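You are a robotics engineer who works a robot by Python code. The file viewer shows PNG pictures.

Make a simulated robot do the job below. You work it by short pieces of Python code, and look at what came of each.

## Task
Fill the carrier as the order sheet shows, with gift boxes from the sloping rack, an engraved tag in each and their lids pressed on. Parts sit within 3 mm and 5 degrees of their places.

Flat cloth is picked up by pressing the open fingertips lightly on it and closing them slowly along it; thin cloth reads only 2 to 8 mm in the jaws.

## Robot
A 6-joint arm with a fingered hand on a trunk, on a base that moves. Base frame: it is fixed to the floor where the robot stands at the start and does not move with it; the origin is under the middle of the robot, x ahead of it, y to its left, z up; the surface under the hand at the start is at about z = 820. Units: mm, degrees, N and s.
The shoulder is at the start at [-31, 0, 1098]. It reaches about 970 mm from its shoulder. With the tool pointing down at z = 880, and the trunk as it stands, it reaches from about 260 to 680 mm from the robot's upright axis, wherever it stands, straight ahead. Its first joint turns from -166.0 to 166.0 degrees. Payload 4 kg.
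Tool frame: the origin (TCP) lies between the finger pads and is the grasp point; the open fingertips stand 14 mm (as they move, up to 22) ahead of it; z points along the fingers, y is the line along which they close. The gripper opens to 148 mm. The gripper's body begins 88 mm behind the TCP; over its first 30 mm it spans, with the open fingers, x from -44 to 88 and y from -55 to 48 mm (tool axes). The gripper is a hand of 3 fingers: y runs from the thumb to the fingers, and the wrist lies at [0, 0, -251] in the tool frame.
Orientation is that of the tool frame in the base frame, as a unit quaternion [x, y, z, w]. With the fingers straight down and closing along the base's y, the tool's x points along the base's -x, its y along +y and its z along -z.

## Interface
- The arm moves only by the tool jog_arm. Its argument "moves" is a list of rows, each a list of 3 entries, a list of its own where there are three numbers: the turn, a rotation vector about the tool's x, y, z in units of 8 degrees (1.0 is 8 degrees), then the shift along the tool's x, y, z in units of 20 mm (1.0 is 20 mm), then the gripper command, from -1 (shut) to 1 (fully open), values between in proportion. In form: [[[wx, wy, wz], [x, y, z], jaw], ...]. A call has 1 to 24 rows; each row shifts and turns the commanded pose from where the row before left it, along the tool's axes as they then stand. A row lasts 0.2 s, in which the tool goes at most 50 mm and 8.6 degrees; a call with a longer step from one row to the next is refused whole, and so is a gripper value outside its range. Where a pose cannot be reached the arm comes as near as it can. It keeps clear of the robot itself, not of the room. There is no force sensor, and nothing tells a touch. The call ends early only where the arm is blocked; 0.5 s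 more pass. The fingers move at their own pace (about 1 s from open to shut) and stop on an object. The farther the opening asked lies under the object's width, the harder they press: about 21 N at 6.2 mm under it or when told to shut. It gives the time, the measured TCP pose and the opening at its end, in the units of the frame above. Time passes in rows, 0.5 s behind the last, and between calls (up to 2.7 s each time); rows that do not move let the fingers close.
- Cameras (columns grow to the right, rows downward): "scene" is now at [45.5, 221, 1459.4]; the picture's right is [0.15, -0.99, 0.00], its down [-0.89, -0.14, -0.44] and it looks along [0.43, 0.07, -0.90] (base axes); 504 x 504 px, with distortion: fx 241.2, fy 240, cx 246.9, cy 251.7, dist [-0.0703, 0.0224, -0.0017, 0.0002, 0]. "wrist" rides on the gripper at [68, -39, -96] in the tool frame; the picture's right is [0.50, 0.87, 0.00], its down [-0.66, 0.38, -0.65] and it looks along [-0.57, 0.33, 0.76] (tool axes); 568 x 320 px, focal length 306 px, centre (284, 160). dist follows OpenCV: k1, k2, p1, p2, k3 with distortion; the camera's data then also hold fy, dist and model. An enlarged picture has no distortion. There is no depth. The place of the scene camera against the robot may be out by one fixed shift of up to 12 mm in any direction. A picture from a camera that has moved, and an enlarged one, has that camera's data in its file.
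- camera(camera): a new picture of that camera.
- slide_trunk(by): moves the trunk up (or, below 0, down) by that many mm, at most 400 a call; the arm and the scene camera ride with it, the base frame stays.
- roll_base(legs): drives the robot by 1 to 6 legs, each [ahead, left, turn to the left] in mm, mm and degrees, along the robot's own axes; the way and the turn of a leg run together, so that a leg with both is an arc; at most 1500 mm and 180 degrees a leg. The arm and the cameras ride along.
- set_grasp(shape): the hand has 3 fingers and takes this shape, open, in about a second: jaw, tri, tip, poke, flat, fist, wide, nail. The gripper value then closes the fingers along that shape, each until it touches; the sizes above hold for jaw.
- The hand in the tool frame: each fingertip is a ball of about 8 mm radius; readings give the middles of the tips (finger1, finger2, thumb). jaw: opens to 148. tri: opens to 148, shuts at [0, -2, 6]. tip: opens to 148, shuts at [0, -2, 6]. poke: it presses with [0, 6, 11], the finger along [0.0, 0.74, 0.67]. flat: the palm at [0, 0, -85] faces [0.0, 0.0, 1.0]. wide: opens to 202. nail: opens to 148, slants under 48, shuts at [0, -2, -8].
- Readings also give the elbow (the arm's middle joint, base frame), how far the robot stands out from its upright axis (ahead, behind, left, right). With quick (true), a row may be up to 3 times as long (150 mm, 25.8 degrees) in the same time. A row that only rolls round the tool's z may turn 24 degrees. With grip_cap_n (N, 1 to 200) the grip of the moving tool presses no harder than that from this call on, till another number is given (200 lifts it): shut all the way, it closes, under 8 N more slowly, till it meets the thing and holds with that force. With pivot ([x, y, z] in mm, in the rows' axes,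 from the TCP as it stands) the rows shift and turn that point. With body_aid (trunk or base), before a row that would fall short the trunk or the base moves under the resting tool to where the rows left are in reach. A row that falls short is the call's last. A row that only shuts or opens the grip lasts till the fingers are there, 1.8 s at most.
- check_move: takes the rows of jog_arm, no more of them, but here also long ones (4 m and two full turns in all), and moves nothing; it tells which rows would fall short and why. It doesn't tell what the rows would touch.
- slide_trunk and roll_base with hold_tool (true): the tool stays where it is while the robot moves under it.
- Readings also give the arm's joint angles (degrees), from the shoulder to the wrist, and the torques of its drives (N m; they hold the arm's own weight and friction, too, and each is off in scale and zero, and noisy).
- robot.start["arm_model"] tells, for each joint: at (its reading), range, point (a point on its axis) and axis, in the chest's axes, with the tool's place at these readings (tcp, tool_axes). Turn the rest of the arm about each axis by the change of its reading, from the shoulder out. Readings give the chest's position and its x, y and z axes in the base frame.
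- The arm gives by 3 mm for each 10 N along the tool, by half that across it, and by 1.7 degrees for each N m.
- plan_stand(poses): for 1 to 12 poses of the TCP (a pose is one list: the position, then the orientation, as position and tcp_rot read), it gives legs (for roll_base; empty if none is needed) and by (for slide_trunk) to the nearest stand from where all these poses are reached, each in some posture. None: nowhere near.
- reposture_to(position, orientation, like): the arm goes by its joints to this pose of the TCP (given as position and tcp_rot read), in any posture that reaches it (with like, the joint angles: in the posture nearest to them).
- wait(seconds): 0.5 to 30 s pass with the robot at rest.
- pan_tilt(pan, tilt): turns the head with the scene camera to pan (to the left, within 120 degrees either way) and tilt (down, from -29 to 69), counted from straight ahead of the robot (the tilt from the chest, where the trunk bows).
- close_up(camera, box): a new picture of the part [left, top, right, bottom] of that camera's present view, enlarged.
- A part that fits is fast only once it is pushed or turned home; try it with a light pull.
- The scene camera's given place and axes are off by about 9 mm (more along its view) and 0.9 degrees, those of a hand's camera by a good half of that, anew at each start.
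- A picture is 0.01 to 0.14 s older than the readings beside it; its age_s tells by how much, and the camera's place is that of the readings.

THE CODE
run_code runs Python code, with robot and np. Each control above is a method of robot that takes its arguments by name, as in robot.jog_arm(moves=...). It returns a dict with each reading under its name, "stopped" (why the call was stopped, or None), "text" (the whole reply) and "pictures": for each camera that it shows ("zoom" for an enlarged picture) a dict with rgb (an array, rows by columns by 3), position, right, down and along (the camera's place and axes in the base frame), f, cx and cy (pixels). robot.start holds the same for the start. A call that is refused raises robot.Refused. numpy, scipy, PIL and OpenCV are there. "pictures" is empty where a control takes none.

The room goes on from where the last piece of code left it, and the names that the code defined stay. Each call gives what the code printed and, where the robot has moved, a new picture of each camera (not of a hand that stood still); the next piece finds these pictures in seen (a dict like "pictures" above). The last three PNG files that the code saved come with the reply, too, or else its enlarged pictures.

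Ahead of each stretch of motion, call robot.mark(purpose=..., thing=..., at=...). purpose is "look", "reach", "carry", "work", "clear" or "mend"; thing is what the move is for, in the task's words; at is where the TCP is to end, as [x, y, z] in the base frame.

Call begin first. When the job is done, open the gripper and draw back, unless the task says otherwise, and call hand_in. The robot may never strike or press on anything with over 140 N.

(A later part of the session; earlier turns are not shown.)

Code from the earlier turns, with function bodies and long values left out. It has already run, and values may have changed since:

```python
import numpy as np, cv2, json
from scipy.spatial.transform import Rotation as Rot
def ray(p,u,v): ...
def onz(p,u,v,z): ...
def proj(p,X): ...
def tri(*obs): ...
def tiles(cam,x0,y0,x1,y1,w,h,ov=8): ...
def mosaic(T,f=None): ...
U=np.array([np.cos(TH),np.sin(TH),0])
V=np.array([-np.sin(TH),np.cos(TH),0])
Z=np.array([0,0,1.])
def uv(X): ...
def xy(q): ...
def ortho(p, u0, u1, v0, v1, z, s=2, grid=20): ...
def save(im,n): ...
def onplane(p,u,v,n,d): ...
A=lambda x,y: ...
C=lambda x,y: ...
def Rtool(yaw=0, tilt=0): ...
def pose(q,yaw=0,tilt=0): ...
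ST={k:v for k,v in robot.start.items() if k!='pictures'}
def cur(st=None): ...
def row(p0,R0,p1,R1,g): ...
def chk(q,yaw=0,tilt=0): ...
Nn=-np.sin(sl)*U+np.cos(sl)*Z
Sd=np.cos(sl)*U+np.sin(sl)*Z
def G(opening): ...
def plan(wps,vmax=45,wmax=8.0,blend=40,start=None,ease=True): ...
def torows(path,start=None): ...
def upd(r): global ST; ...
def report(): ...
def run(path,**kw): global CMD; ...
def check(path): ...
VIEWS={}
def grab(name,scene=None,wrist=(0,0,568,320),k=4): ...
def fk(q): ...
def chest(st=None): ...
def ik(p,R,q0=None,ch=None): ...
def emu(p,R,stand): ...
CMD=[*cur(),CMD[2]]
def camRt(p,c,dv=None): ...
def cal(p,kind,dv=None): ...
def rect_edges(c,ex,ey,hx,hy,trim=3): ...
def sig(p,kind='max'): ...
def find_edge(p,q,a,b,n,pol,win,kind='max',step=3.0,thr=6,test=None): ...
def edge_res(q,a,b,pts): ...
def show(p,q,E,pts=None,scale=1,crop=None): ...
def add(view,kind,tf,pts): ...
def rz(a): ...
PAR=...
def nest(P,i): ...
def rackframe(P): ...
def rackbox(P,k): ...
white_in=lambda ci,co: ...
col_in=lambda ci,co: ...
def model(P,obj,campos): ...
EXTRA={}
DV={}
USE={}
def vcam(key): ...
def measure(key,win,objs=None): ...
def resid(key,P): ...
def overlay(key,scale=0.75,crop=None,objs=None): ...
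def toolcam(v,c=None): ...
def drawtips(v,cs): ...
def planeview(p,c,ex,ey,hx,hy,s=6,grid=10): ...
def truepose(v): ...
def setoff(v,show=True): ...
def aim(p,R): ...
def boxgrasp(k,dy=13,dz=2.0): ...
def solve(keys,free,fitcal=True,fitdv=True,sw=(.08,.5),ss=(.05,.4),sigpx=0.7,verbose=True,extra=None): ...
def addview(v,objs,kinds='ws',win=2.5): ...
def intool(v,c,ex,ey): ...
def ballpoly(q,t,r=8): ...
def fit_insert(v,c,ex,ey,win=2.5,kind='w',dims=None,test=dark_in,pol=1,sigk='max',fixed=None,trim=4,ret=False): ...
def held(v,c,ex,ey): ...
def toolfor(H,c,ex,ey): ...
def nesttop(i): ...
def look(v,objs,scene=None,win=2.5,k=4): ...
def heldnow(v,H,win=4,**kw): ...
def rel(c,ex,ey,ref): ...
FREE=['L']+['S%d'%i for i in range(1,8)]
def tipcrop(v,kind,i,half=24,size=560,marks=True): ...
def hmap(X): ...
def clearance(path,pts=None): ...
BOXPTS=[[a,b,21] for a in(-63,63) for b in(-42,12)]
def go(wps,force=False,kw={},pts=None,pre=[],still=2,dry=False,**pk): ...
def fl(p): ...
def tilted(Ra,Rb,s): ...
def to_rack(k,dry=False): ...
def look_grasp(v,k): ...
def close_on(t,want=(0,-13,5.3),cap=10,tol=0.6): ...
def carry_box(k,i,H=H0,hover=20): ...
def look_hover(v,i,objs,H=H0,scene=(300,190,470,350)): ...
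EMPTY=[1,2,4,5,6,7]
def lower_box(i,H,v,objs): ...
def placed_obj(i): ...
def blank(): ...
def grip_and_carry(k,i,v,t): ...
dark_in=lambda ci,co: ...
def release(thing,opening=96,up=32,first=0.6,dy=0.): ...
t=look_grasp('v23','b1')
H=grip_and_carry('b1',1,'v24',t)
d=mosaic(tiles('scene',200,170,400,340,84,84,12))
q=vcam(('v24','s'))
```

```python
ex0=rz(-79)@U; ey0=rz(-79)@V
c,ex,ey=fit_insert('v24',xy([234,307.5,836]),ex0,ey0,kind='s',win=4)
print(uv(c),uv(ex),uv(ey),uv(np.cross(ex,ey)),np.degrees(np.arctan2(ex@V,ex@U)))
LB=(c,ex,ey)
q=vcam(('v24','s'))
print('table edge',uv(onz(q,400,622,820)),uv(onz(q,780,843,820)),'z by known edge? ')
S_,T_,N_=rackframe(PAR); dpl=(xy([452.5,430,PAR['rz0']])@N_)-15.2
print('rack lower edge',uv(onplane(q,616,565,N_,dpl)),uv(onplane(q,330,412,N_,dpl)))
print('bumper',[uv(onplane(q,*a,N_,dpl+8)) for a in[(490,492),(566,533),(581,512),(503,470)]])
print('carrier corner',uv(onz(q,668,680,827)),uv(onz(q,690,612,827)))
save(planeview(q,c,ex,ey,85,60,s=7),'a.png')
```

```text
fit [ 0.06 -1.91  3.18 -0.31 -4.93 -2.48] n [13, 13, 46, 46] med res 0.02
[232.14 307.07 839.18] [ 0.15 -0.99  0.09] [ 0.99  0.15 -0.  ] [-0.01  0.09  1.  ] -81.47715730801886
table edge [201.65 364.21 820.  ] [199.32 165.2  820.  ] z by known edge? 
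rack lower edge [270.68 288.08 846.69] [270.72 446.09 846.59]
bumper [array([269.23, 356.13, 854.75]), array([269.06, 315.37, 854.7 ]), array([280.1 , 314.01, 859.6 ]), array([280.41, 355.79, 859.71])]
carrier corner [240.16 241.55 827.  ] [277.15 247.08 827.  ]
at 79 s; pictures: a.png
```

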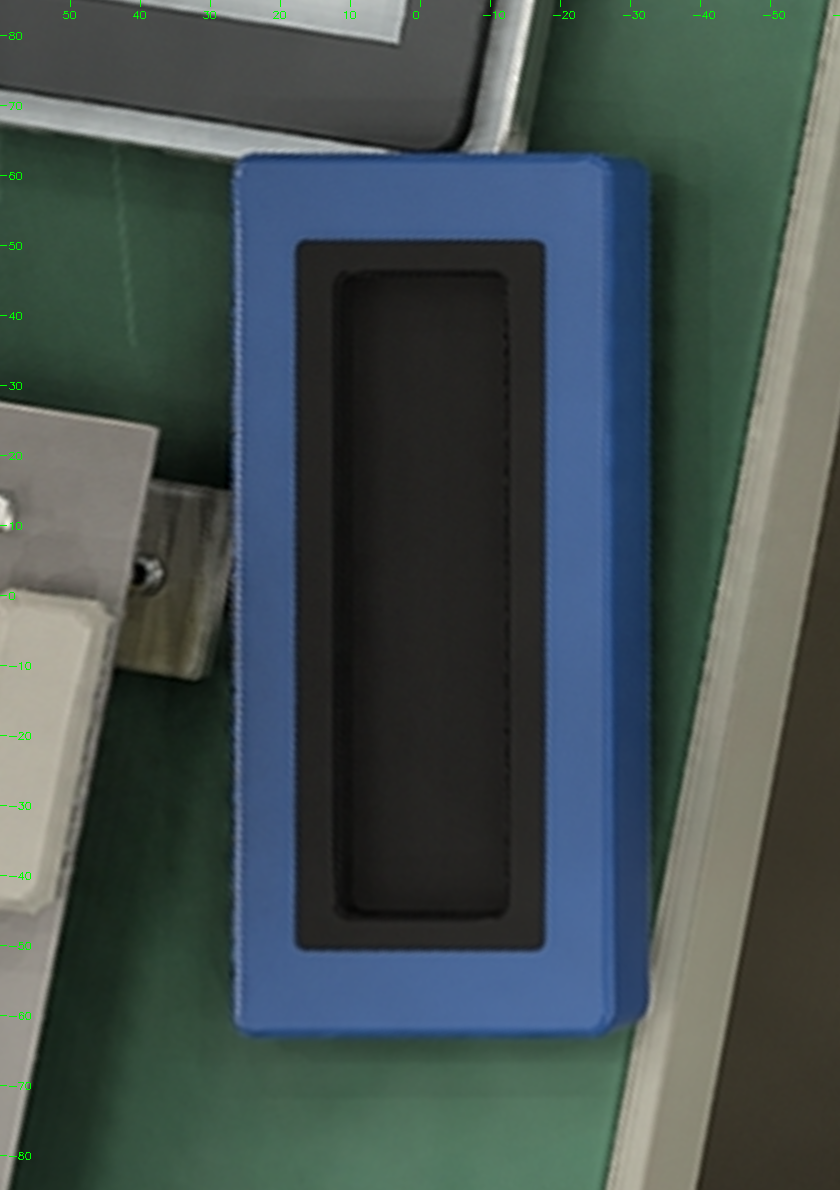

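```python
def toolat(c,ex,ey,h):
    return toolfor((np.array(h,float),np.diag([-1.,1,-1])),c,ex,ey)
p,R=toolat(*LB,(0,19,11.3)); print(uv(p))
robot.mark(purpose='mend',thing='blue gift box',at=fl(p))
p0,R0,_=CMD; n=np.cross(LB[1],LB[2])
r=go([(p0+40*Z,R0,G(10),30),(xy([300,255,925]),tilted(R0,R,.7),G(50),42),(p+55*n,R,G(60),40),(p+18*n,R,G(60),22)],blend=30)
PL=['P%d'%i for i in (2,3,5,6,7)]
ks=[('v24','s')]; USE[ks[0]]=['N1','N4','L']+PL; measure(ks[0],3); solve(ks,[a+b for a in PL for b in 'abr'],fitcal=False,fitdv=False)
look('v25',['N1','N4']+PL+['L'])
LB=fit_insert('v25',*LB,win=4); print(intool('v25',*LB),uv(LB[0]),uv(LB[1]))
save(cv2.resize(VIEWS['v25']['w']['rgb'],None,fx=.5,fy=.5,interpolation=cv2.INTER_AREA),'a.png')
```

```text
[213.24 305.23 850.51]
rows 15 clear [16, 38, 45, 47, 49, 52, 54, 12, 21, 28, 31, 51, 37, 20, 10]
t 83.0 stopped None | uvz [212.07 305.48 869.1 ] meas-cmd [-1.01 -1.29  0.66] rot err [0.14, -0.02, 0.35] | grip 59.4 [[32.9, 19.1, 6.0], [-33.2, 19.0, 6.4], [-0.1, -37.6, 5.6]] | q [-26.4, 17.6, 0.0, 130.7, -16.2, 28.0, 55.6]
P2a=0.75(0.22) P2b=0.47(0.13) P2r=0.25(0.30) P3a=1.08(30.00) P3b=0.87(30.00) P3r=-0.14(30.00) P5a=1.04(0.19) P5b=-1.09(0.12) P5r=0.05(0.25) P6a=1.02(0.24) P6b=-1.10(0.15) P6r=0.05(0.25) P7a=0.00(30.00) P7b=0.00(30.00) P7r=0.00(30.00)
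('v24', 's') 47 rms 0.18 med 0.13 

('v25', 'w') 13 rms 0.15 med 0.12 [-0.01  0.02 -0.02  0.19 -0.11 -0.16]
true-cmd [ 0.37 -0.98  0.44] [ 0.1  -0.02  0.27]
fit [ 2.34  0.19 -1.52  0.21  0.37  0.15] n [7, 13, 28, 46] med res 0.02
(array([-1.42, 18.93, 31.18]), array([-0.15,  0.27,  0.11])) [232.68 304.67 837.87] [ 0.15 -0.99  0.08]
at 83 s; pictures: scene, wrist, a.png
```

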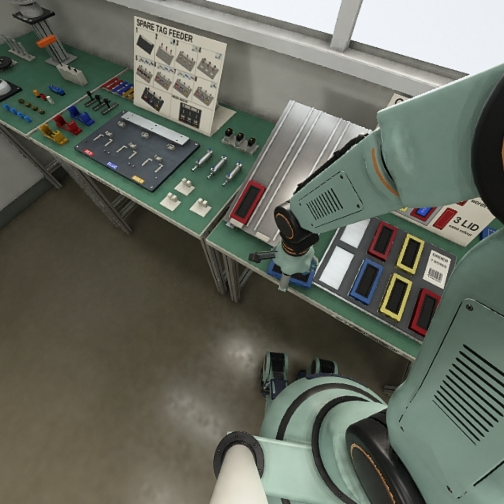

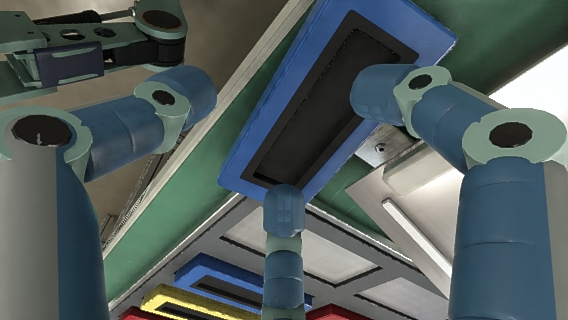

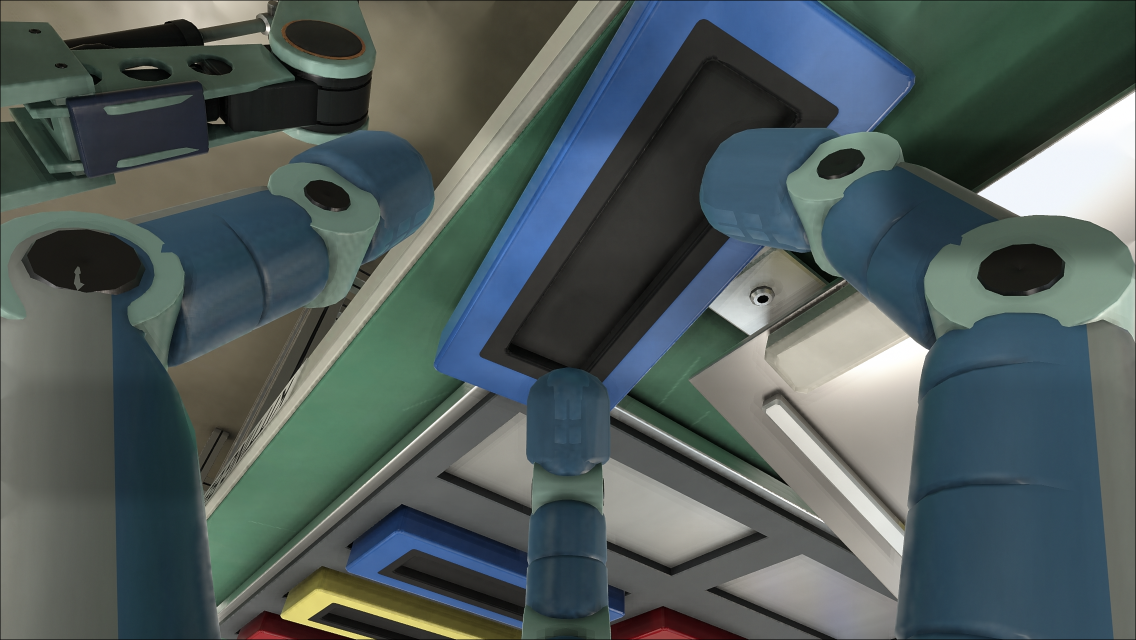

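```python
c,ex,ey=LB; n=np.cross(ex,ey)
p,R=aim(*toolat(c,ex,ey,(0,19,11.6)))
zt=(c-63*ex)[2]; yaw=np.degrees(np.arctan2(ex@V,ex@U)); print('flat top z',zt,yaw)
exf=rz(yaw)@U; eyf=rz(yaw)@V
c1=c-4*Z*0-22*exf; c1[2]=zt
p1,R1=aim(*toolat(c1,exf,eyf,(3,19,11.6)))
g=G(60)
r=go([(p+6*n,R,g,10),(p,R,g,4),(p-15*exf,R,g,5),(p1,R1,g,4)],blend=1.5,ease=False)
look('v26',['N1','N4']+PL+['L'])
LB=fit_insert('v26',c1,exf,eyf,win=5); print(intool('v26',*LB),uv(LB[0]),uv(LB[1]),uv(LB[2]))
save(cv2.resize(VIEWS['v26']['w']['rgb'],None,fx=.5,fy=.5,interpolation=cv2.INTER_AREA),'a.png')
```

```text
flat top z 832.8615717822423 -81.32812881603869
rows 8 clear [1, -4, -7, -8, -8, -8, -9, -11]
t 85.5 stopped None | uvz [209.97 319.77 845.5 ] meas-cmd [-0.69 -1.79  1.47] rot err [0.16, -0.27, 0.01] | grip 59.4 [[32.0, 19.0, 5.6], [-32.3, 18.7, 5.7], [-0.1, -37.6, 5.6]] | q [-25.6, 20.6, 0.0, 131.7, -11.7, 19.9, 51.3]

('v26', 'w') 5 rms 0.53 med 0.25 [-0.01  0.09 -0.03  2.24  0.05  0.3 ]
true-cmd [ 1.06 -0.42  0.78] [ 0.13 -0.17  0.22]
fit [-0.    0.24 -1.18 -0.3   0.16 -0.12] n [0, 0, 29, 42] med res 0.02
(array([ 2.57, 18.44, 13.17]), array([0.46, 0.15, 0.07])) [229.6  326.46 831.68] [ 0.15 -0.99 -0.  ] [ 0.99  0.15 -0.01]
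at 85 s; pictures: scene, wrist, a.png
```

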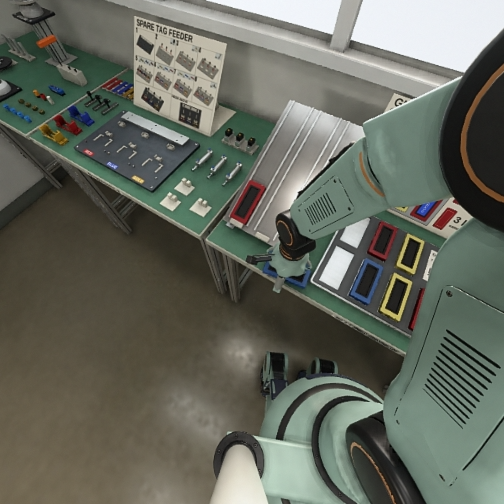

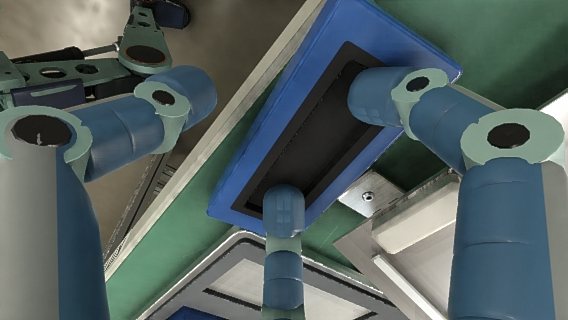

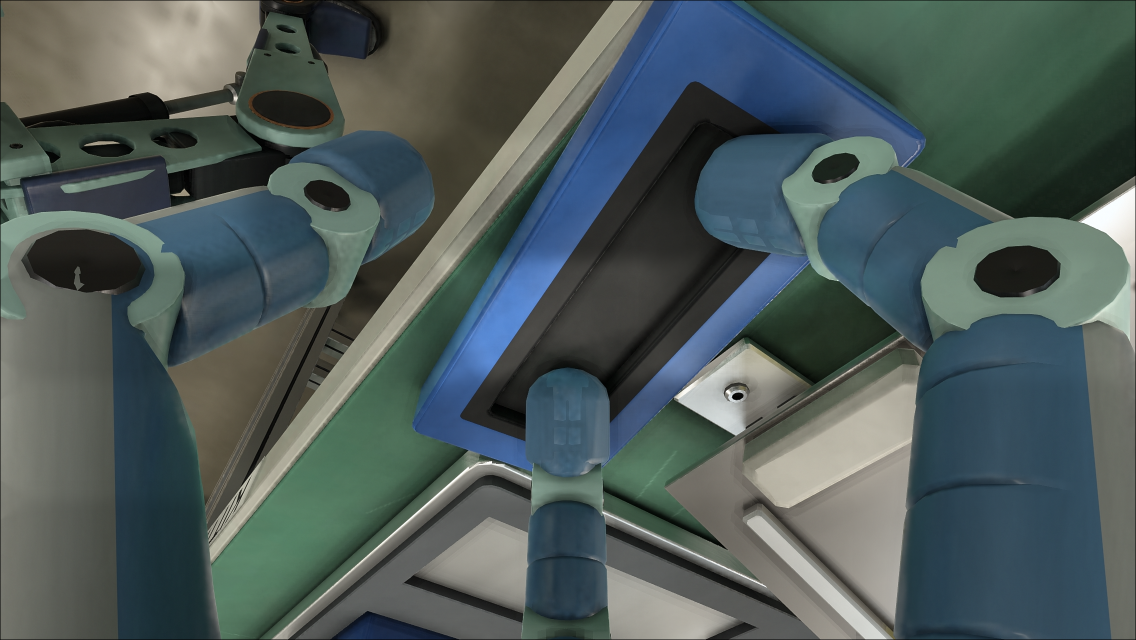

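```python
LB=fit_insert('v26',c1+7*exf,exf,eyf,win=5); print(intool('v26',*LB),uv(LB[0]),uv(LB[1]),uv(LB[2]))
q=vcam(('v26','w'))
S_,T_,N_=rackframe(PAR)
print('rack edge',uv(onplane(q,667*2,485*2,N_,dpl)),uv(onplane(q,893*2,342*2,N_,dpl)),'table edge',uv(onz(q,211*2,562*2,818)),uv(onz(q,500*2,210*2,818)))
save(show(VIEWS['v26']['w'],q,rect_edges(*LB,PAR['il']/2,PAR['iw']/2)+rect_edges(*LB,63,27)+[e for o in ['N4'] for e in model(PAR,o,q['position'])],scale=.5),'a.png')
```

```text
fit [ 3.36  0.35 -1.5   0.01  0.17 -0.12] n [7, 6, 29, 46] med res 0.02
(array([-7.79, 18.56, 13.49]), array([0.15, 0.16, 0.07])) [231.27 316.23 831.36] [ 0.15 -0.99 -0.  ] [0.99 0.15 0.  ]
rack edge [269.08 290.21 845.97] [269.8  354.19 846.25] table edge [197.41 114.35 818.  ] [198.19 314.96 818.  ]
at 85 s; pictures: a.png
```

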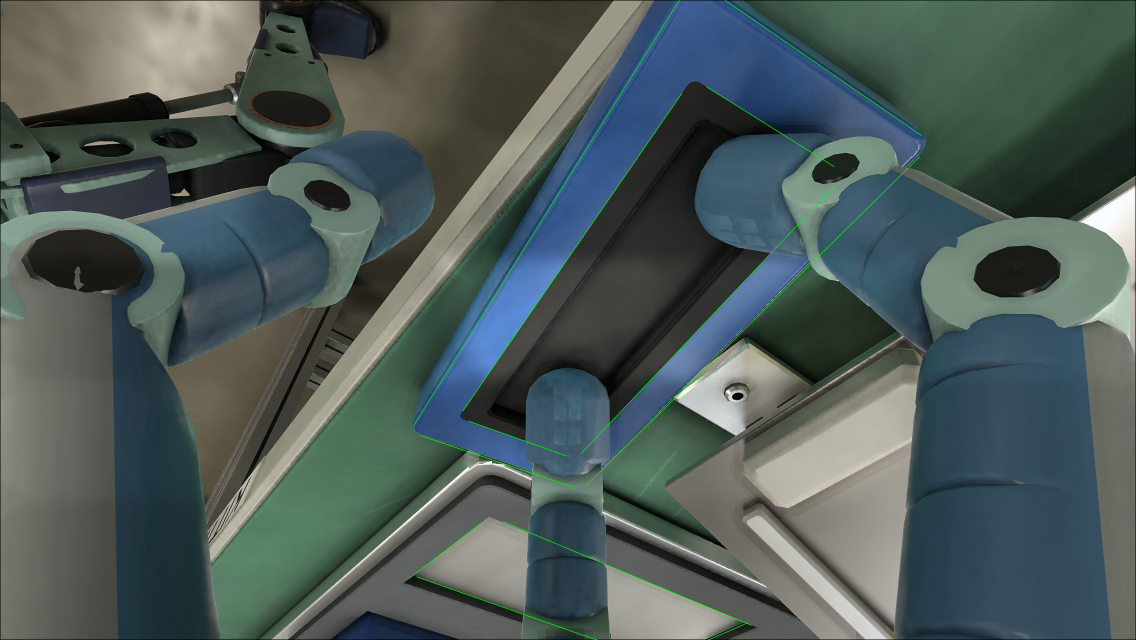

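```python
zt=LB[0][2]
ex2=rz(-86)@U; ey2=rz(-86)@V; c2=xy([216.5,316,zt])
p1,R1=aim(*toolat(c2,ex2,ey2,(-5,21.7,12.0)))
pgr,Rg=aim(*toolat(c2,ex2,ey2,(0,-13.5,3.3)))
p0,R0,_=CMD
pa,Ra=aim(*toolat(*LB,(-5,19.5,12.0)))
r=go([(pa,Ra,g,4),(p1,R1,g,5),(p1+0.01*U,R1,g,0.01),(p1+13*Z,R1,g,8),(pgr+22*Z,Rg,G(94),14)],blend=3,ease=False)
look('v27',['N1','N4']+PL+['L'])
LB=fit_insert('v27',c2,ex2,ey2,win=6); print(intool('v27',*LB),uv(LB[0]),uv(LB[1]),uv(LB[2]))
q=vcam(('v27','w'))
save(show(VIEWS['v27']['w'],q,rect_edges(*LB,PAR['il']/2,PAR['iw']/2)+rect_edges(*LB,63,27)+[e for o in ['N4'] for e in model(PAR,o,q['position'])],scale=.5),'a.png')
```

```text
rows 10 clear [-12, -12, -12, -12, -12, -9, -1, 0, 0, -21]
t 88.0 stopped None | uvz [228.69 315.86 855.9 ] meas-cmd [-0.22 -1.5   0.02] rot err [-0.33, 0.05, 0.41] | grip 92.7 [[47.5, 26.5, 5.9], [-46.8, 26.6, 5.9], [0.2, -55.2, 5.6]] | q [-23.2, 19.8, 0.0, 129.5, -9.1, 23.3, 50.7]

('v27', 'w') 8 rms 0.30 med 0.09 [-0.03  0.04  0.02  1.11  1.06 -0.05]
true-cmd [ 0.27 -1.77  0.03] [-0.3   0.11  0.4 ]
fit [ 0.87  2.78  1.09  0.01  0.15 -0.19] n [13, 3, 46, 41] med res 0.04
(array([ 0.63, -9.71, 23.51]), array([-0.33,  0.57,  0.37])) [219.33 315.33 832.45] [ 0.07 -1.   -0.  ] [1.   0.07 0.  ]
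at 88 s; pictures: scene, wrist, a.png
```

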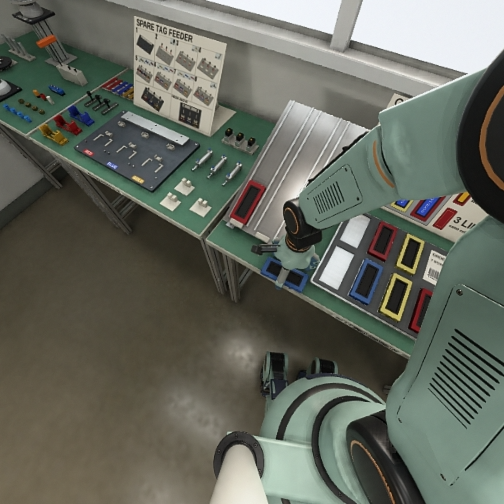

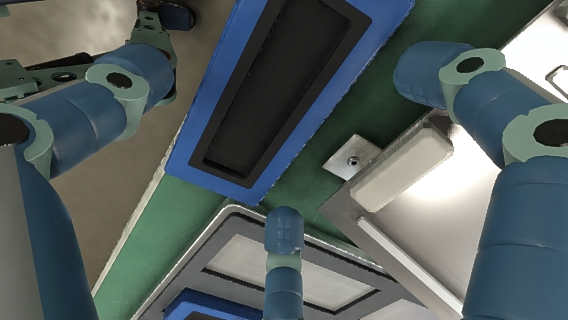

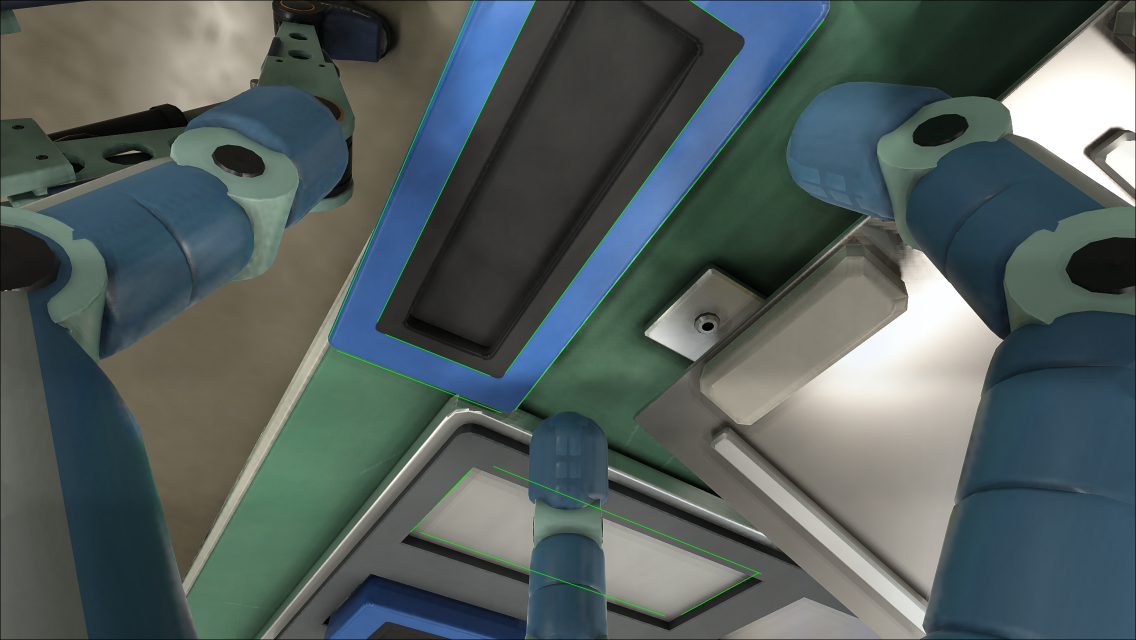

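```python
p,R=aim(*toolat(*LB,(0,-12.7,3.0)))
g=G(94)
r=go([(p+13*Z,R,g,7),(p,R,g,7)],blend=2,ease=False,still=2)
grab('t',k=2); DV[('t','w')]=np.zeros(6); pt,Rt=truepose('t')
cc=fit_insert('t',*LB,win=5); t=intool('t',*cc); print(t)
```

```text
rows 3 clear [-28, -35, -42]
t 89.5 stopped None | uvz [230.78 317.7  835.3 ] meas-cmd [-0.96 -0.24 -0.13] rot err [-0.11, -0.34, 0.21] | grip 93.2 [[48.8, 27.0, 5.9], [-46.8, 26.6, 5.9], [0.2, -55.2, 5.6]] | q [-22.7, 22.8, 0.0, 129.8, -10.4, 18.9, 52.0]
fit [-0.1  -1.35 -0.93 -0.14 -0.04 -0.15] n [13, 6, 46, 43] med res 0.03
(array([ -0.25, -12.52,   3.19]), array([ 0.44, -0.25, -0.01]))
at 89 s; pictures: scene, wrist, 1051_zoom.png, 1052_zoom.png, 1053_zoom.png
```

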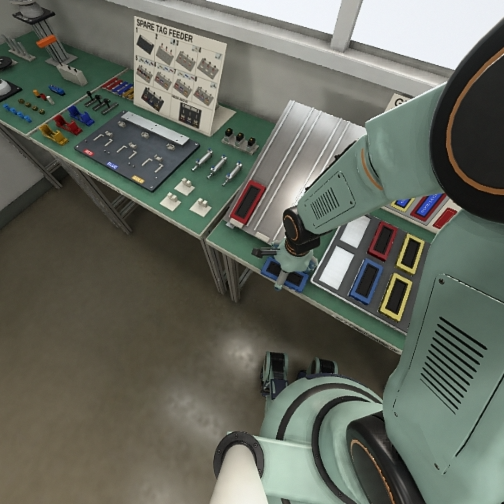

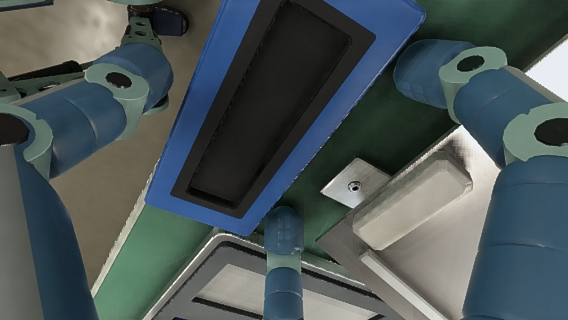

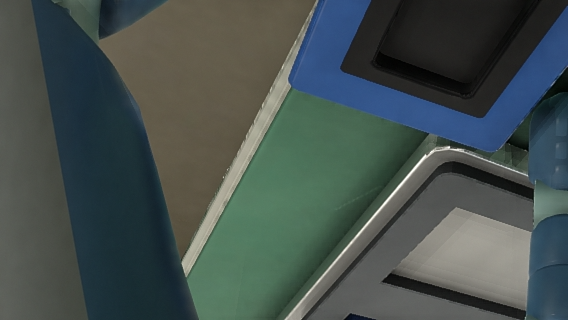

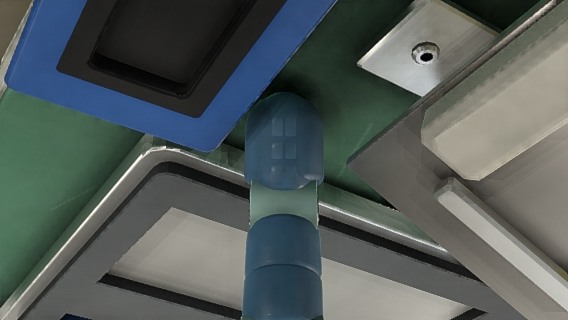

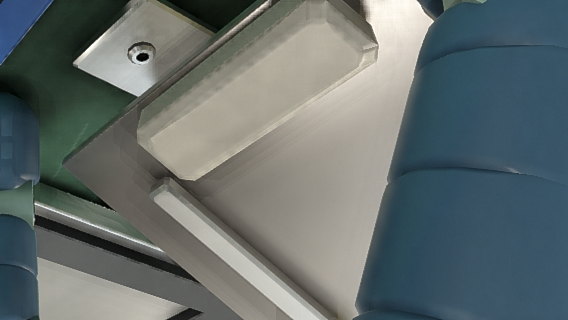

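```python
def gap(r=None):
    f=np.array((r or ST)['fingertips']); return (f[0,1]+f[1,1])/2-f[2,1]
def quick(H,win=5,**kw):
    grab('t',k=2); DV[('t','w')]=np.zeros(6); cc=heldnow('t',H,win=win,**kw); return held('t',*cc)
p0,R0,_=CMD; GB=G(68)
r=run([(p0,R0,GB)]*4,grip_cap_n=10); print(gap(),r['joint torques'])
H=quick((np.array([0,-12.5,3.2]),np.diag([-1.,1,-1]))); blank()
```

```text
t 91.2 stopped None | uvz [230.91 317.76 835.2 ] meas-cmd [-0.83 -0.18 -0.23] rot err [-0.02, -0.27, 0.11] | grip 70.1 [[34.2, 20.6, 5.4], [-34.9, 21.5, 5.1], [0.5, -44.9, 6.0]] | q [-22.6, 22.8, 0.0, 129.8, -10.0, 19.0, 51.6]
65.95 [-0.26, -14.81, -0.08, -3.22, 0.11, -0.03, 0.04]
fit [ 0.26  1.61  0.04 -0.34 -0.3  -0.09] n [13, 7, 46, 43] med res 0.03
in tool (array([ -0.26, -10.89,   3.16]), array([ 0.34, -0.3 ,  0.09]))
at 91 s; pictures: scene, wrist, a.png
```

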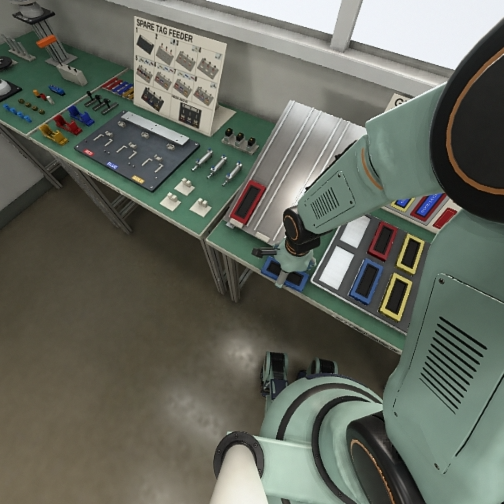

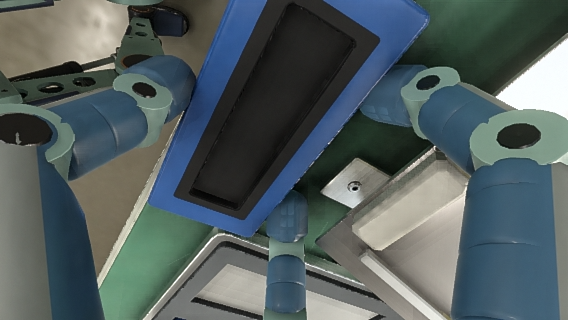

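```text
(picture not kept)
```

```python
p,R=toolfor(H,*nesttop(1)); p0,R0,_=CMD
robot.mark(purpose='carry',thing='blue gift box',at=fl(p))
r=go([(p0+8*Z,R0,GB,8),(p0+55*Z-5*U,R0,GB,22),(xy([300,225,915]),tilted(R0,R,.62),GB,35),(p+62*Z,R,GB,38),(p+21*Z,R,GB,22)],blend=30,pts=BOXPTS)
print(gap())
H=look_hover('v28',1,['N1','N4','P2','P5','P6']+FREE,H); blank()
```

```text
rows 18 clear [-38, -26, -4, 12, 18, 20, 21, 23, 25, 26, 44, 43, 41, 40, 38, 25, 7, -2]
t 95.5 stopped None | uvz [468.14 209.12 866.7 ] meas-cmd [-1.49 -0.81 -0.12] rot err [-0.14, 0.25, 0.03] | grip 70.0 [[32.7, 20.2, 4.6], [-35.4, 20.2, 4.9], [0.1, -46.0, 6.0]] | q [5.6, 32.2, 0.0, 98.6, 1.9, 40.8, -73.4]
66.2

('v28', 'w') 15 rms 0.23 med 0.15 [-0.06 -0.11  0.13 -1.1  -0.19 -0.55]
('v28', 's') 71 rms 0.18 med 0.12 [-0.02 -0.01 -0.01 -0.01  0.23 -0.15]
true-cmd [-0.52 -1.24  0.07] [-0.06  0.12 -0.06]
fit [ 0.14 -0.95  0.18  0.41  0.13 -0.25] n [12, 7, 39, 43] med res 0.04
in tool (array([ -0.4 , -11.84,   2.97]), array([-0.06, -0.17,  0.34]))
box - nest (array([-0.39, -2.2 , 21.26]), array([ 0.35,  0.25, -0.31]))
fit [-0.08 -0.08  0.   -0.    0.    0.01] n [0, 13, 10, 46] med res 0.03
scene - wrist [-0.08 -0.08 -0.  ]
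at 96 s; pictures: scene, wrist, a.png
```

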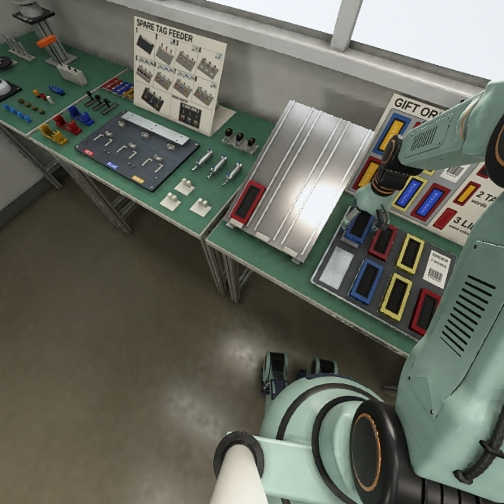

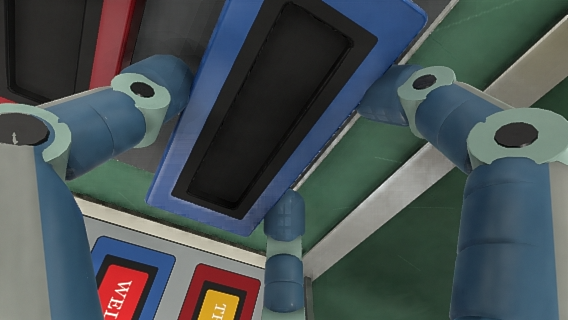

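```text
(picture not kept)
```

```python
def lower_box(i,H,v,objs,g=-1,above=0.):
    c,ex,ey=nesttop(i); p,R=aim(*toolfor(H,c-0.5*U+0.3*V+above*Z,ex,ey))
    go([(p+10*Z,R,g,8),(p-0.4*Z,R,g,6)],blend=4,still=3,pts=BOXPTS)
    look(v,objs); c,ex,ey=heldnow(v,H); e=rel(c,ex,ey,nesttop(i)); print('box - nest',e); return e
e=lower_box(1,H,'v29',FREE+['P2'],g=GB,above=1.3)
r=robot.close_up(camera='scene',box=[315,190,399,274])
```

```text
rows 4 clear [-6, -13, -19, -22]
t 97.4 stopped None | uvz [470.16 212.03 848.9 ] meas-cmd [ 0.71 -0.41  2.51] rot err [0.14, 0.05, 0.17] | grip 69.8 [[32.7, 20.2, 4.6], [-33.6, 20.1, 5.0], [0.1, -46.0, 6.0]] | q [5.2, 34.1, 0.0, 98.7, 1.4, 38.4, -73.0]

('v29', 'w') 9 rms 0.24 med 0.18 [-0.11 -0.06  0.12  0.21  0.96  1.2 ]
true-cmd [ 1.12 -0.82  2.86] [ 0.2  -0.13  0.14]
fit [-0.03 -0.15  0.07  0.18  0.17  0.01] n [13, 7, 46, 43] med res 0.04
in tool (array([ -0.37, -11.99,   2.9 ]), array([-0.24, -0.  ,  0.33]))
box - nest (array([1.16, 0.59, 3.71]), array([ 0.43, -0.08,  0.21]))
at 97 s; pictures: scene, wrist, 1128_zoom.png, 1129_zoom.png, 1130_zoom.png
```

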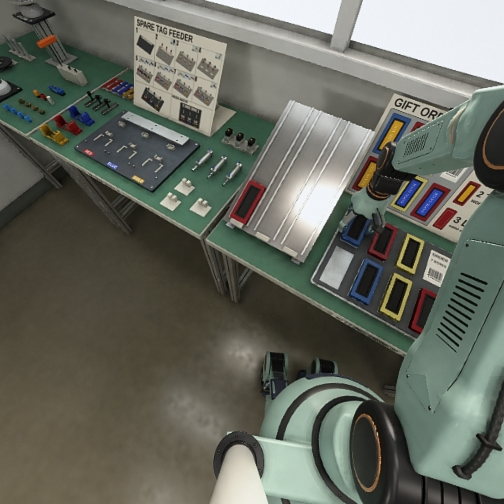

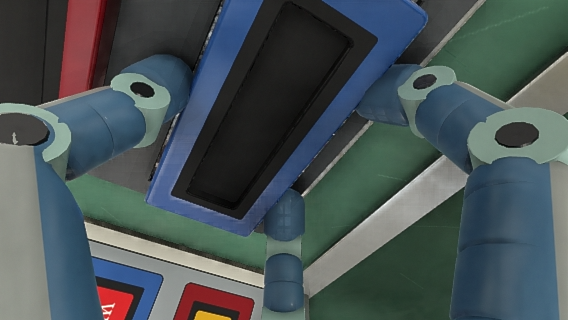

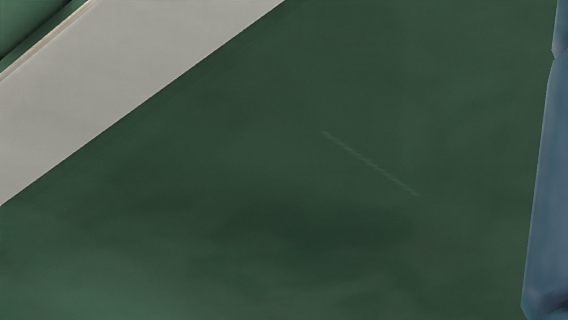

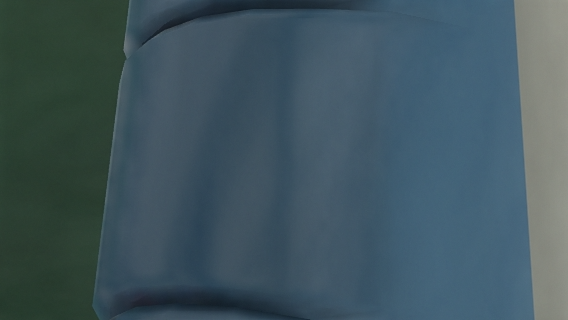

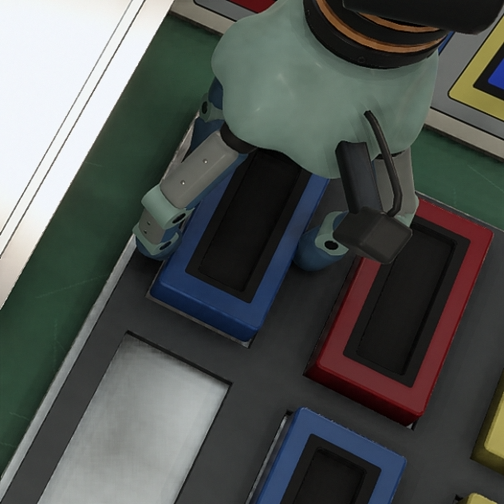

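```python
VIEWS['v29']['s']=mosaic(tiles('scene',300,190,440,330,84,84,12)); k=('v29','s'); USE[k]=['N4','L','P2','P5','P6']+FREE[1:]; DV[k]=DV[('v28','s')].copy(); measure(k,2); solve([k],[],fitcal=False)
c,ex,ey=heldnow('v29',H)
def joint_fit(v,c,ex,ey,objs_free_w=True):
    for a in ('a','b','h','r','p','q'): PAR['X'+a]=0.
    R0=np.stack([ex,ey,np.cross(ex,ey)],1)
    def posex(P):
        R=R0@Rot.from_rotvec(np.radians([P['Xp'],P['Xq'],P['Xr']])).as_matrix(); return c+R0@np.array([P['Xa'],P['Xb'],P['Xh']]),R[:,0],R[:,1]
    EXTRA['X']=lambda P,cp:[(*e,+1,dark_in) for e in rect_edges(*posex(P),P['il']/2,P['iw']/2,4)]
    ks=[(v,'w'),(v,'s')]
    for k in ks: USE[k]=[o for o in USE[k] if o!='X']+['X']; measure(k,2,['X'])
    solve(ks,['X'+a for a in 'abhrpq'],fitcal=False,sw=(.1,.9))
    for k in ks: USE[k].remove('X')
    return posex(PAR)
cc=joint_fit('v29',c,ex,ey); print(rel(*cc,nesttop(1))); setoff('v29')
save(planeview(vcam(('v29','s')),nest(PAR,1)[0]-50*U,U,V,30,45,s=12,grid=5),'a.png')
```

```text
('v29', 's') 63 rms 0.13 med 0.12 [-0.01 -0.01 -0.   -0.04  0.14 -0.06]
fit [-0.03 -0.15  0.07  0.18  0.17  0.01] n [13, 7, 46, 43] med res 0.04
in tool (array([ -0.37, -11.99,   2.9 ]), array([-0.24, -0.  ,  0.33]))
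Xa=-0.58(0.43) Xb=0.04(0.12) Xh=0.01(0.34) Xr=-0.04(0.08) Xp=0.11(0.42) Xq=-0.13(0.17)
('v29', 'w') 19 rms 0.15 med 0.10 [-0.18 -0.1   0.13  0.61  0.49  0.82]
('v29', 's') 70 rms 0.14 med 0.10 [-0.01 -0.01  0.   -0.03  0.13 -0.09]
(array([0.59, 0.63, 3.72]), array([ 0.54, -0.21,  0.17]))
true-cmd [ 0.54 -0.78  2.93] [ 0.21 -0.2   0.11]
at 97 s; pictures: a.png
```

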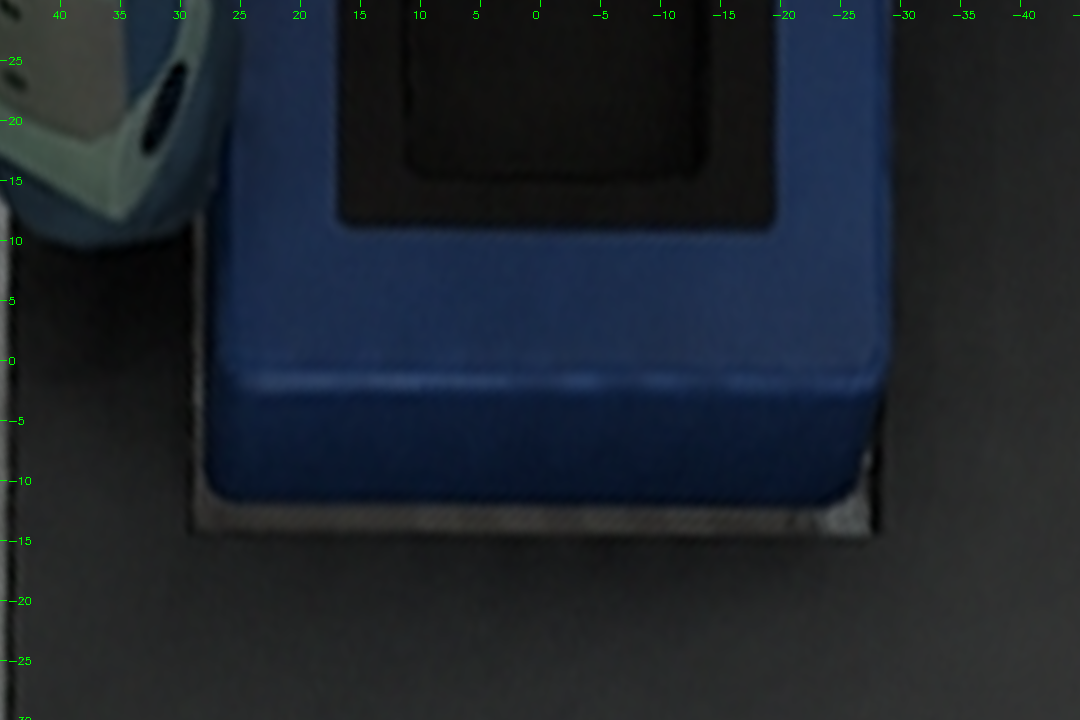

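```python
EMPTY.remove(1)
release('blue gift box',first=2.4,dy=H[0][1]+13)
def boxgrasp5(k): return boxgrasp(k,12.7,4.7)
p0,R0,_=CMD; g=G(94); p,R=boxgrasp5('r1'); p=p+0.8*V
robot.mark(purpose='reach',thing='red gift box',at=fl(p))
r=go([(xy([400,250,960]),tilted(R0,R,.55),g,42),(p+55*Nn,R,g,45),(p+12*Nn,R,g,22),(p,R,g,8)],blend=35)
t=look_grasp('v30','r1'); blank()
```

```text
t 98.8 stopped None | uvz [468.65 211.59 877.4 ] meas-cmd [-0.81 -2.02 -0.99] rot err [0.02, 0.07, 0.17] | grip 97.1 [[49.2, 28.2, 6.4], [-48.5, 29.1, 6.4], [-0.1, -57.1, 6.1]] | q [5.0, 31.0, 0.0, 98.5, 1.2, 41.8, -72.7]
rows 14 clear [27, 55, -6, 12, 18, 24, 30, 35, 41, 38, 20, -1, -9, -13]
t 102.0 stopped None | uvz [334.03 527.01 895.1 ] meas-cmd [-1.39 -1.37 -1.92] rot err [-0.06, -0.13, 0.05] | grip 93.3 [[47.6, 27.5, 6.4], [-47.3, 27.1, 6.0], [0.4, -55.6, 6.2]] | q [-38.6, 35.6, 0.0, 93.5, -43.5, 40.2, 4.3]

('v30', 'w') 10 rms 0.08 med 0.05 [-0.02  0.   -0.02 -0.55  0.51  0.31]
true-cmd [-0.93 -1.85 -0.51] [-0.13 -0.16  0.14]
fit [-0.    0.   -0.02  0.05 -0.03 -0.03] n [13, 7, 46, 43] med res 0.05
box in tool (array([ -1.  , -11.64,   4.65]), array([-0.11,  0.13,  0.21]))
at 102 s; pictures: scene, wrist, a.png
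```

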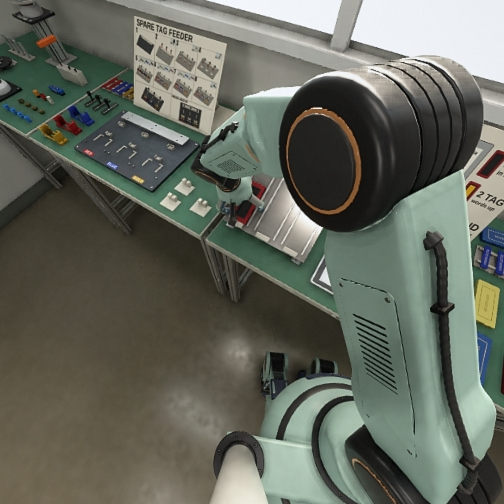

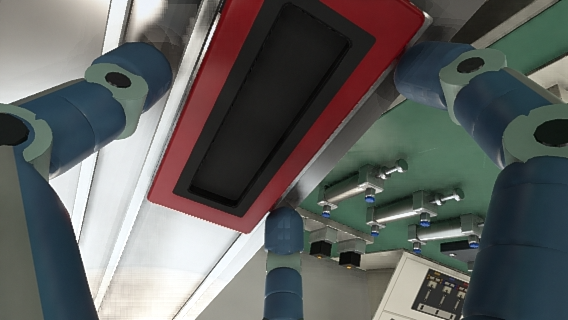

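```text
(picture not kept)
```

```python
p0,R0,_=CMD
p1=p0+R0@np.array([0,0.7,0])
r=run([(p1,R0,GB)]*5); print(gap(),r['joint torques'])
H=quick((np.array([-1,-11.5,4.6]),np.diag([-1.,1,-1]))); blank()
```

```text
t 103.9 stopped None | uvz [334.69 527.42 897.8 ] meas-cmd [-0.72 -1.66  0.77] rot err [0.04, -0.04, 0.19] | grip 69.0 [[29.6, 24.1, 5.4], [-30.9, 24.6, 5.1], [0.1, -45.6, 6.4]] | q [-38.6, 35.7, 0.0, 93.3, -43.4, 40.3, 4.1]
69.95 [-0.29, -19.67, -0.03, -3.96, -0.25, 0.54, 0.1]
fit [-0.68  0.12 -0.29 -0.66  0.12 -0.22] n [13, 7, 46, 43] med res 0.03
in tool (array([ -0.32, -11.38,   4.89]), array([0.66, 0.12, 0.22]))
at 104 s; pictures: scene, wrist, a.png
```

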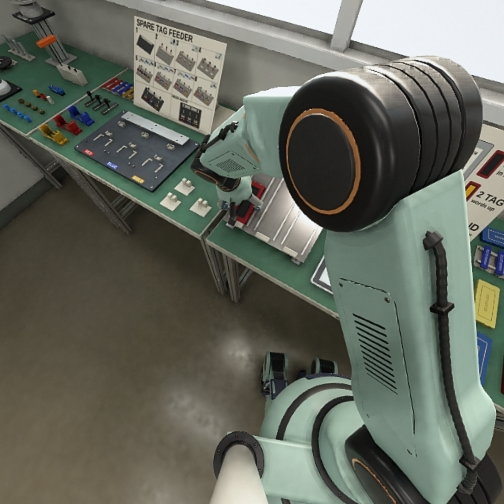

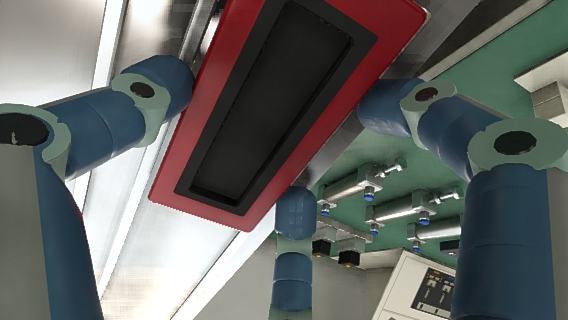

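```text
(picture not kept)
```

```python
p0,R0,_=CMD
p1=p0+R0@np.array([0,0,-1.2])
r=run([(p1,R0,GB)]*3); print(gap(),r['joint torques'])
H=quick(H); blank()
```

```text
t 104.9 stopped None | uvz [332.73 527.86 897.7 ] meas-cmd [-2.2  -1.22 -0.42] rot err [0.04, -0.04, 0.19] | grip 69.3 [[29.6, 24.1, 5.4], [-30.9, 24.6, 5.1], [0.1, -45.6, 6.4]] | q [-38.7, 35.6, 0.0, 93.3, -43.4, 40.4, 4.1]
69.95 [-1.29, -19.46, -0.08, -5.03, -0.07, 0.33, 0.03]
fit [ 0.09  0.39 -0.37 -0.84  0.01 -0.  ] n [13, 7, 46, 43] med res 0.03
in tool (array([ -0.41, -11.  ,   5.27]), array([1.49, 0.13, 0.22]))
at 105 s; pictures: scene, wrist, a.png
```

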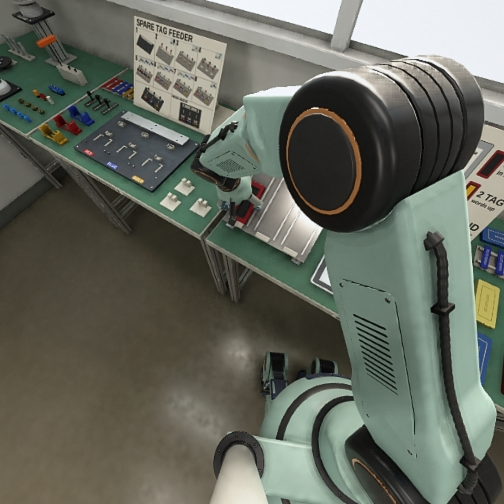

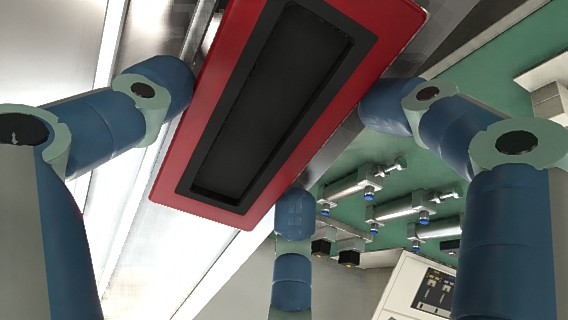

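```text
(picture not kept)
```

```python
p0,R0,_=CMD
robot.mark(purpose='mend',thing='red gift box',at=fl(p0))
p1=p0+R0@np.array([0,0.5,0])
r=run([(p0,R0,G(88))]*2+[(p1,R0,G(88))]+[(p1,R0,GB)]*5); print(gap(),r['joint torques'])
H=quick(H); blank()
```

```text
t 107.8 stopped None | uvz [332.57 527.7  898.2 ] meas-cmd [-2.36 -1.88  0.08] rot err [-0.06, -0.13, 0.05] | grip 67.6 [[29.9, 20.7, 4.9], [-29.2, 21.6, 4.8], [0.1, -45.6, 6.4]] | q [-38.7, 35.7, 0.0, 93.2, -43.2, 40.6, 4.0]
66.75 [-1.89, -20.29, -0.09, -5.37, -0.33, -0.26, 0.14]
fit [-0.16 -0.16 -0.51  0.97 -0.1  -0.01] n [13, 7, 46, 43] med res 0.03
in tool (array([ -0.24, -11.18,   5.77]), array([0.52, 0.03, 0.23]))
at 108 s; pictures: scene, wrist, a.png
```

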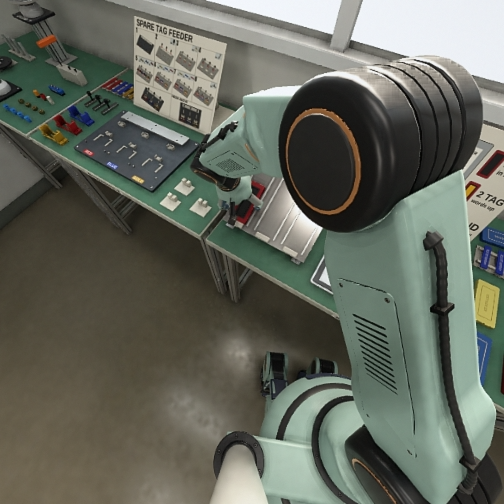

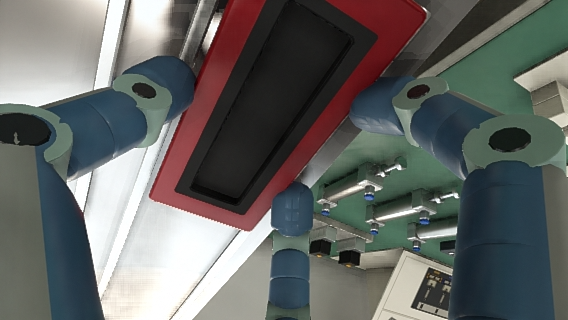

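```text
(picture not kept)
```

```python
p,R=toolfor(H,*nesttop(4)); p0,R0,_=CMD
robot.mark(purpose='carry',thing='red gift box',at=fl(p))
r=go([(p0+4*Nn+1.5*Sd,R0,GB,3),(p0+24*Nn+4*Sd,R0,GB,10)],blend=2,still=0,ease=False); print(gap())
H=quick(H); blank()
```

```text
rows 4 clear [-9, -4, 4, 14]
t 109.1 stopped None | uvz [328.24 529.57 921.3 ] meas-cmd [-0.58 -0.02 -0.37] rot err [0.04, -0.04, 0.19] | grip 69.4 [[34.0, 21.7, 5.2], [-32.9, 21.4, 5.8], [-0.2, -45.3, 6.5]] | q [-39.4, 33.2, 0.0, 93.5, -41.7, 42.5, 2.5]
66.85
fit [ 0.13  0.94 -0.72 -0.6   1.58 -0.16] n [13, 7, 46, 43] med res 0.03
in tool (array([ -0.38, -10.25,   6.5 ]), array([1.12, 1.62, 0.4 ]))
at 109 s; pictures: scene, wrist, a.png
```

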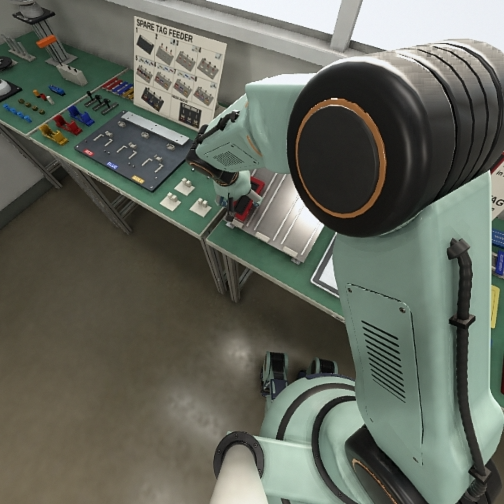

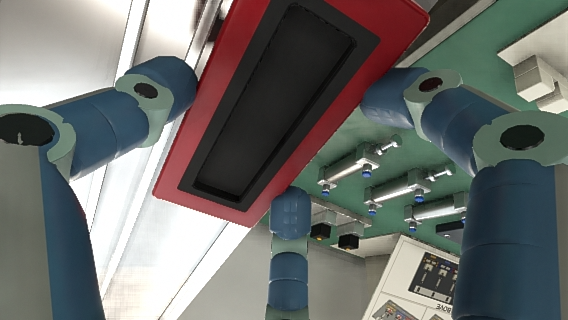

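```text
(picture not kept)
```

```python
r=robot.wait(seconds=1.0); upd(r); report(); print(gap())
H=quick(H); blank()
```

```text
t 110.1 stopped None | uvz [328.33 529.53 921.  ] meas-cmd [-0.49 -0.05 -0.67] rot err [0.04, -0.04, 0.19] | grip 69.6 [[34.0, 21.7, 5.2], [-32.7, 22.0, 5.9], [-0.2, -45.3, 6.5]] | q [-39.4, 33.2, 0.0, 93.5, -41.7, 42.5, 2.4]
67.15
fit [-0.01  0.05  0.    0.03 -0.25 -0.21] n [13, 7, 46, 43] med res 0.02
in tool (array([ -0.37, -10.2 ,   6.5 ]), array([1.09, 1.37, 0.61]))
at 110 s; pictures: scene, wrist, a.png
```

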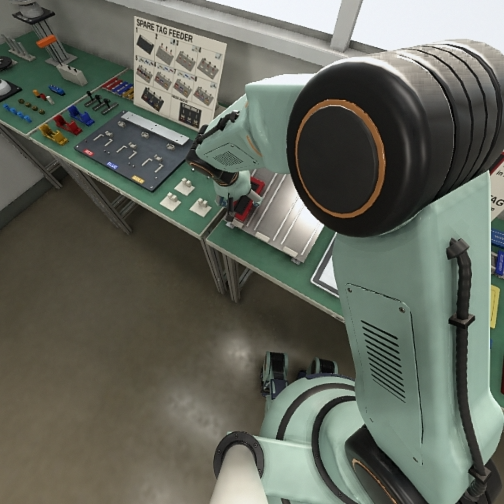

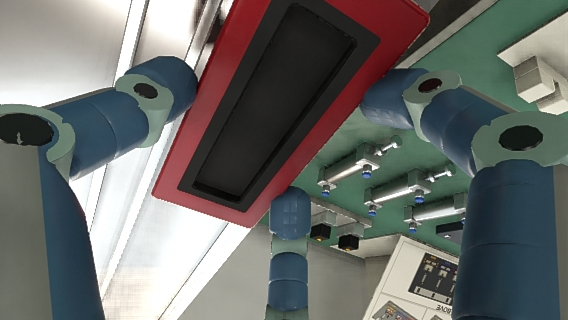

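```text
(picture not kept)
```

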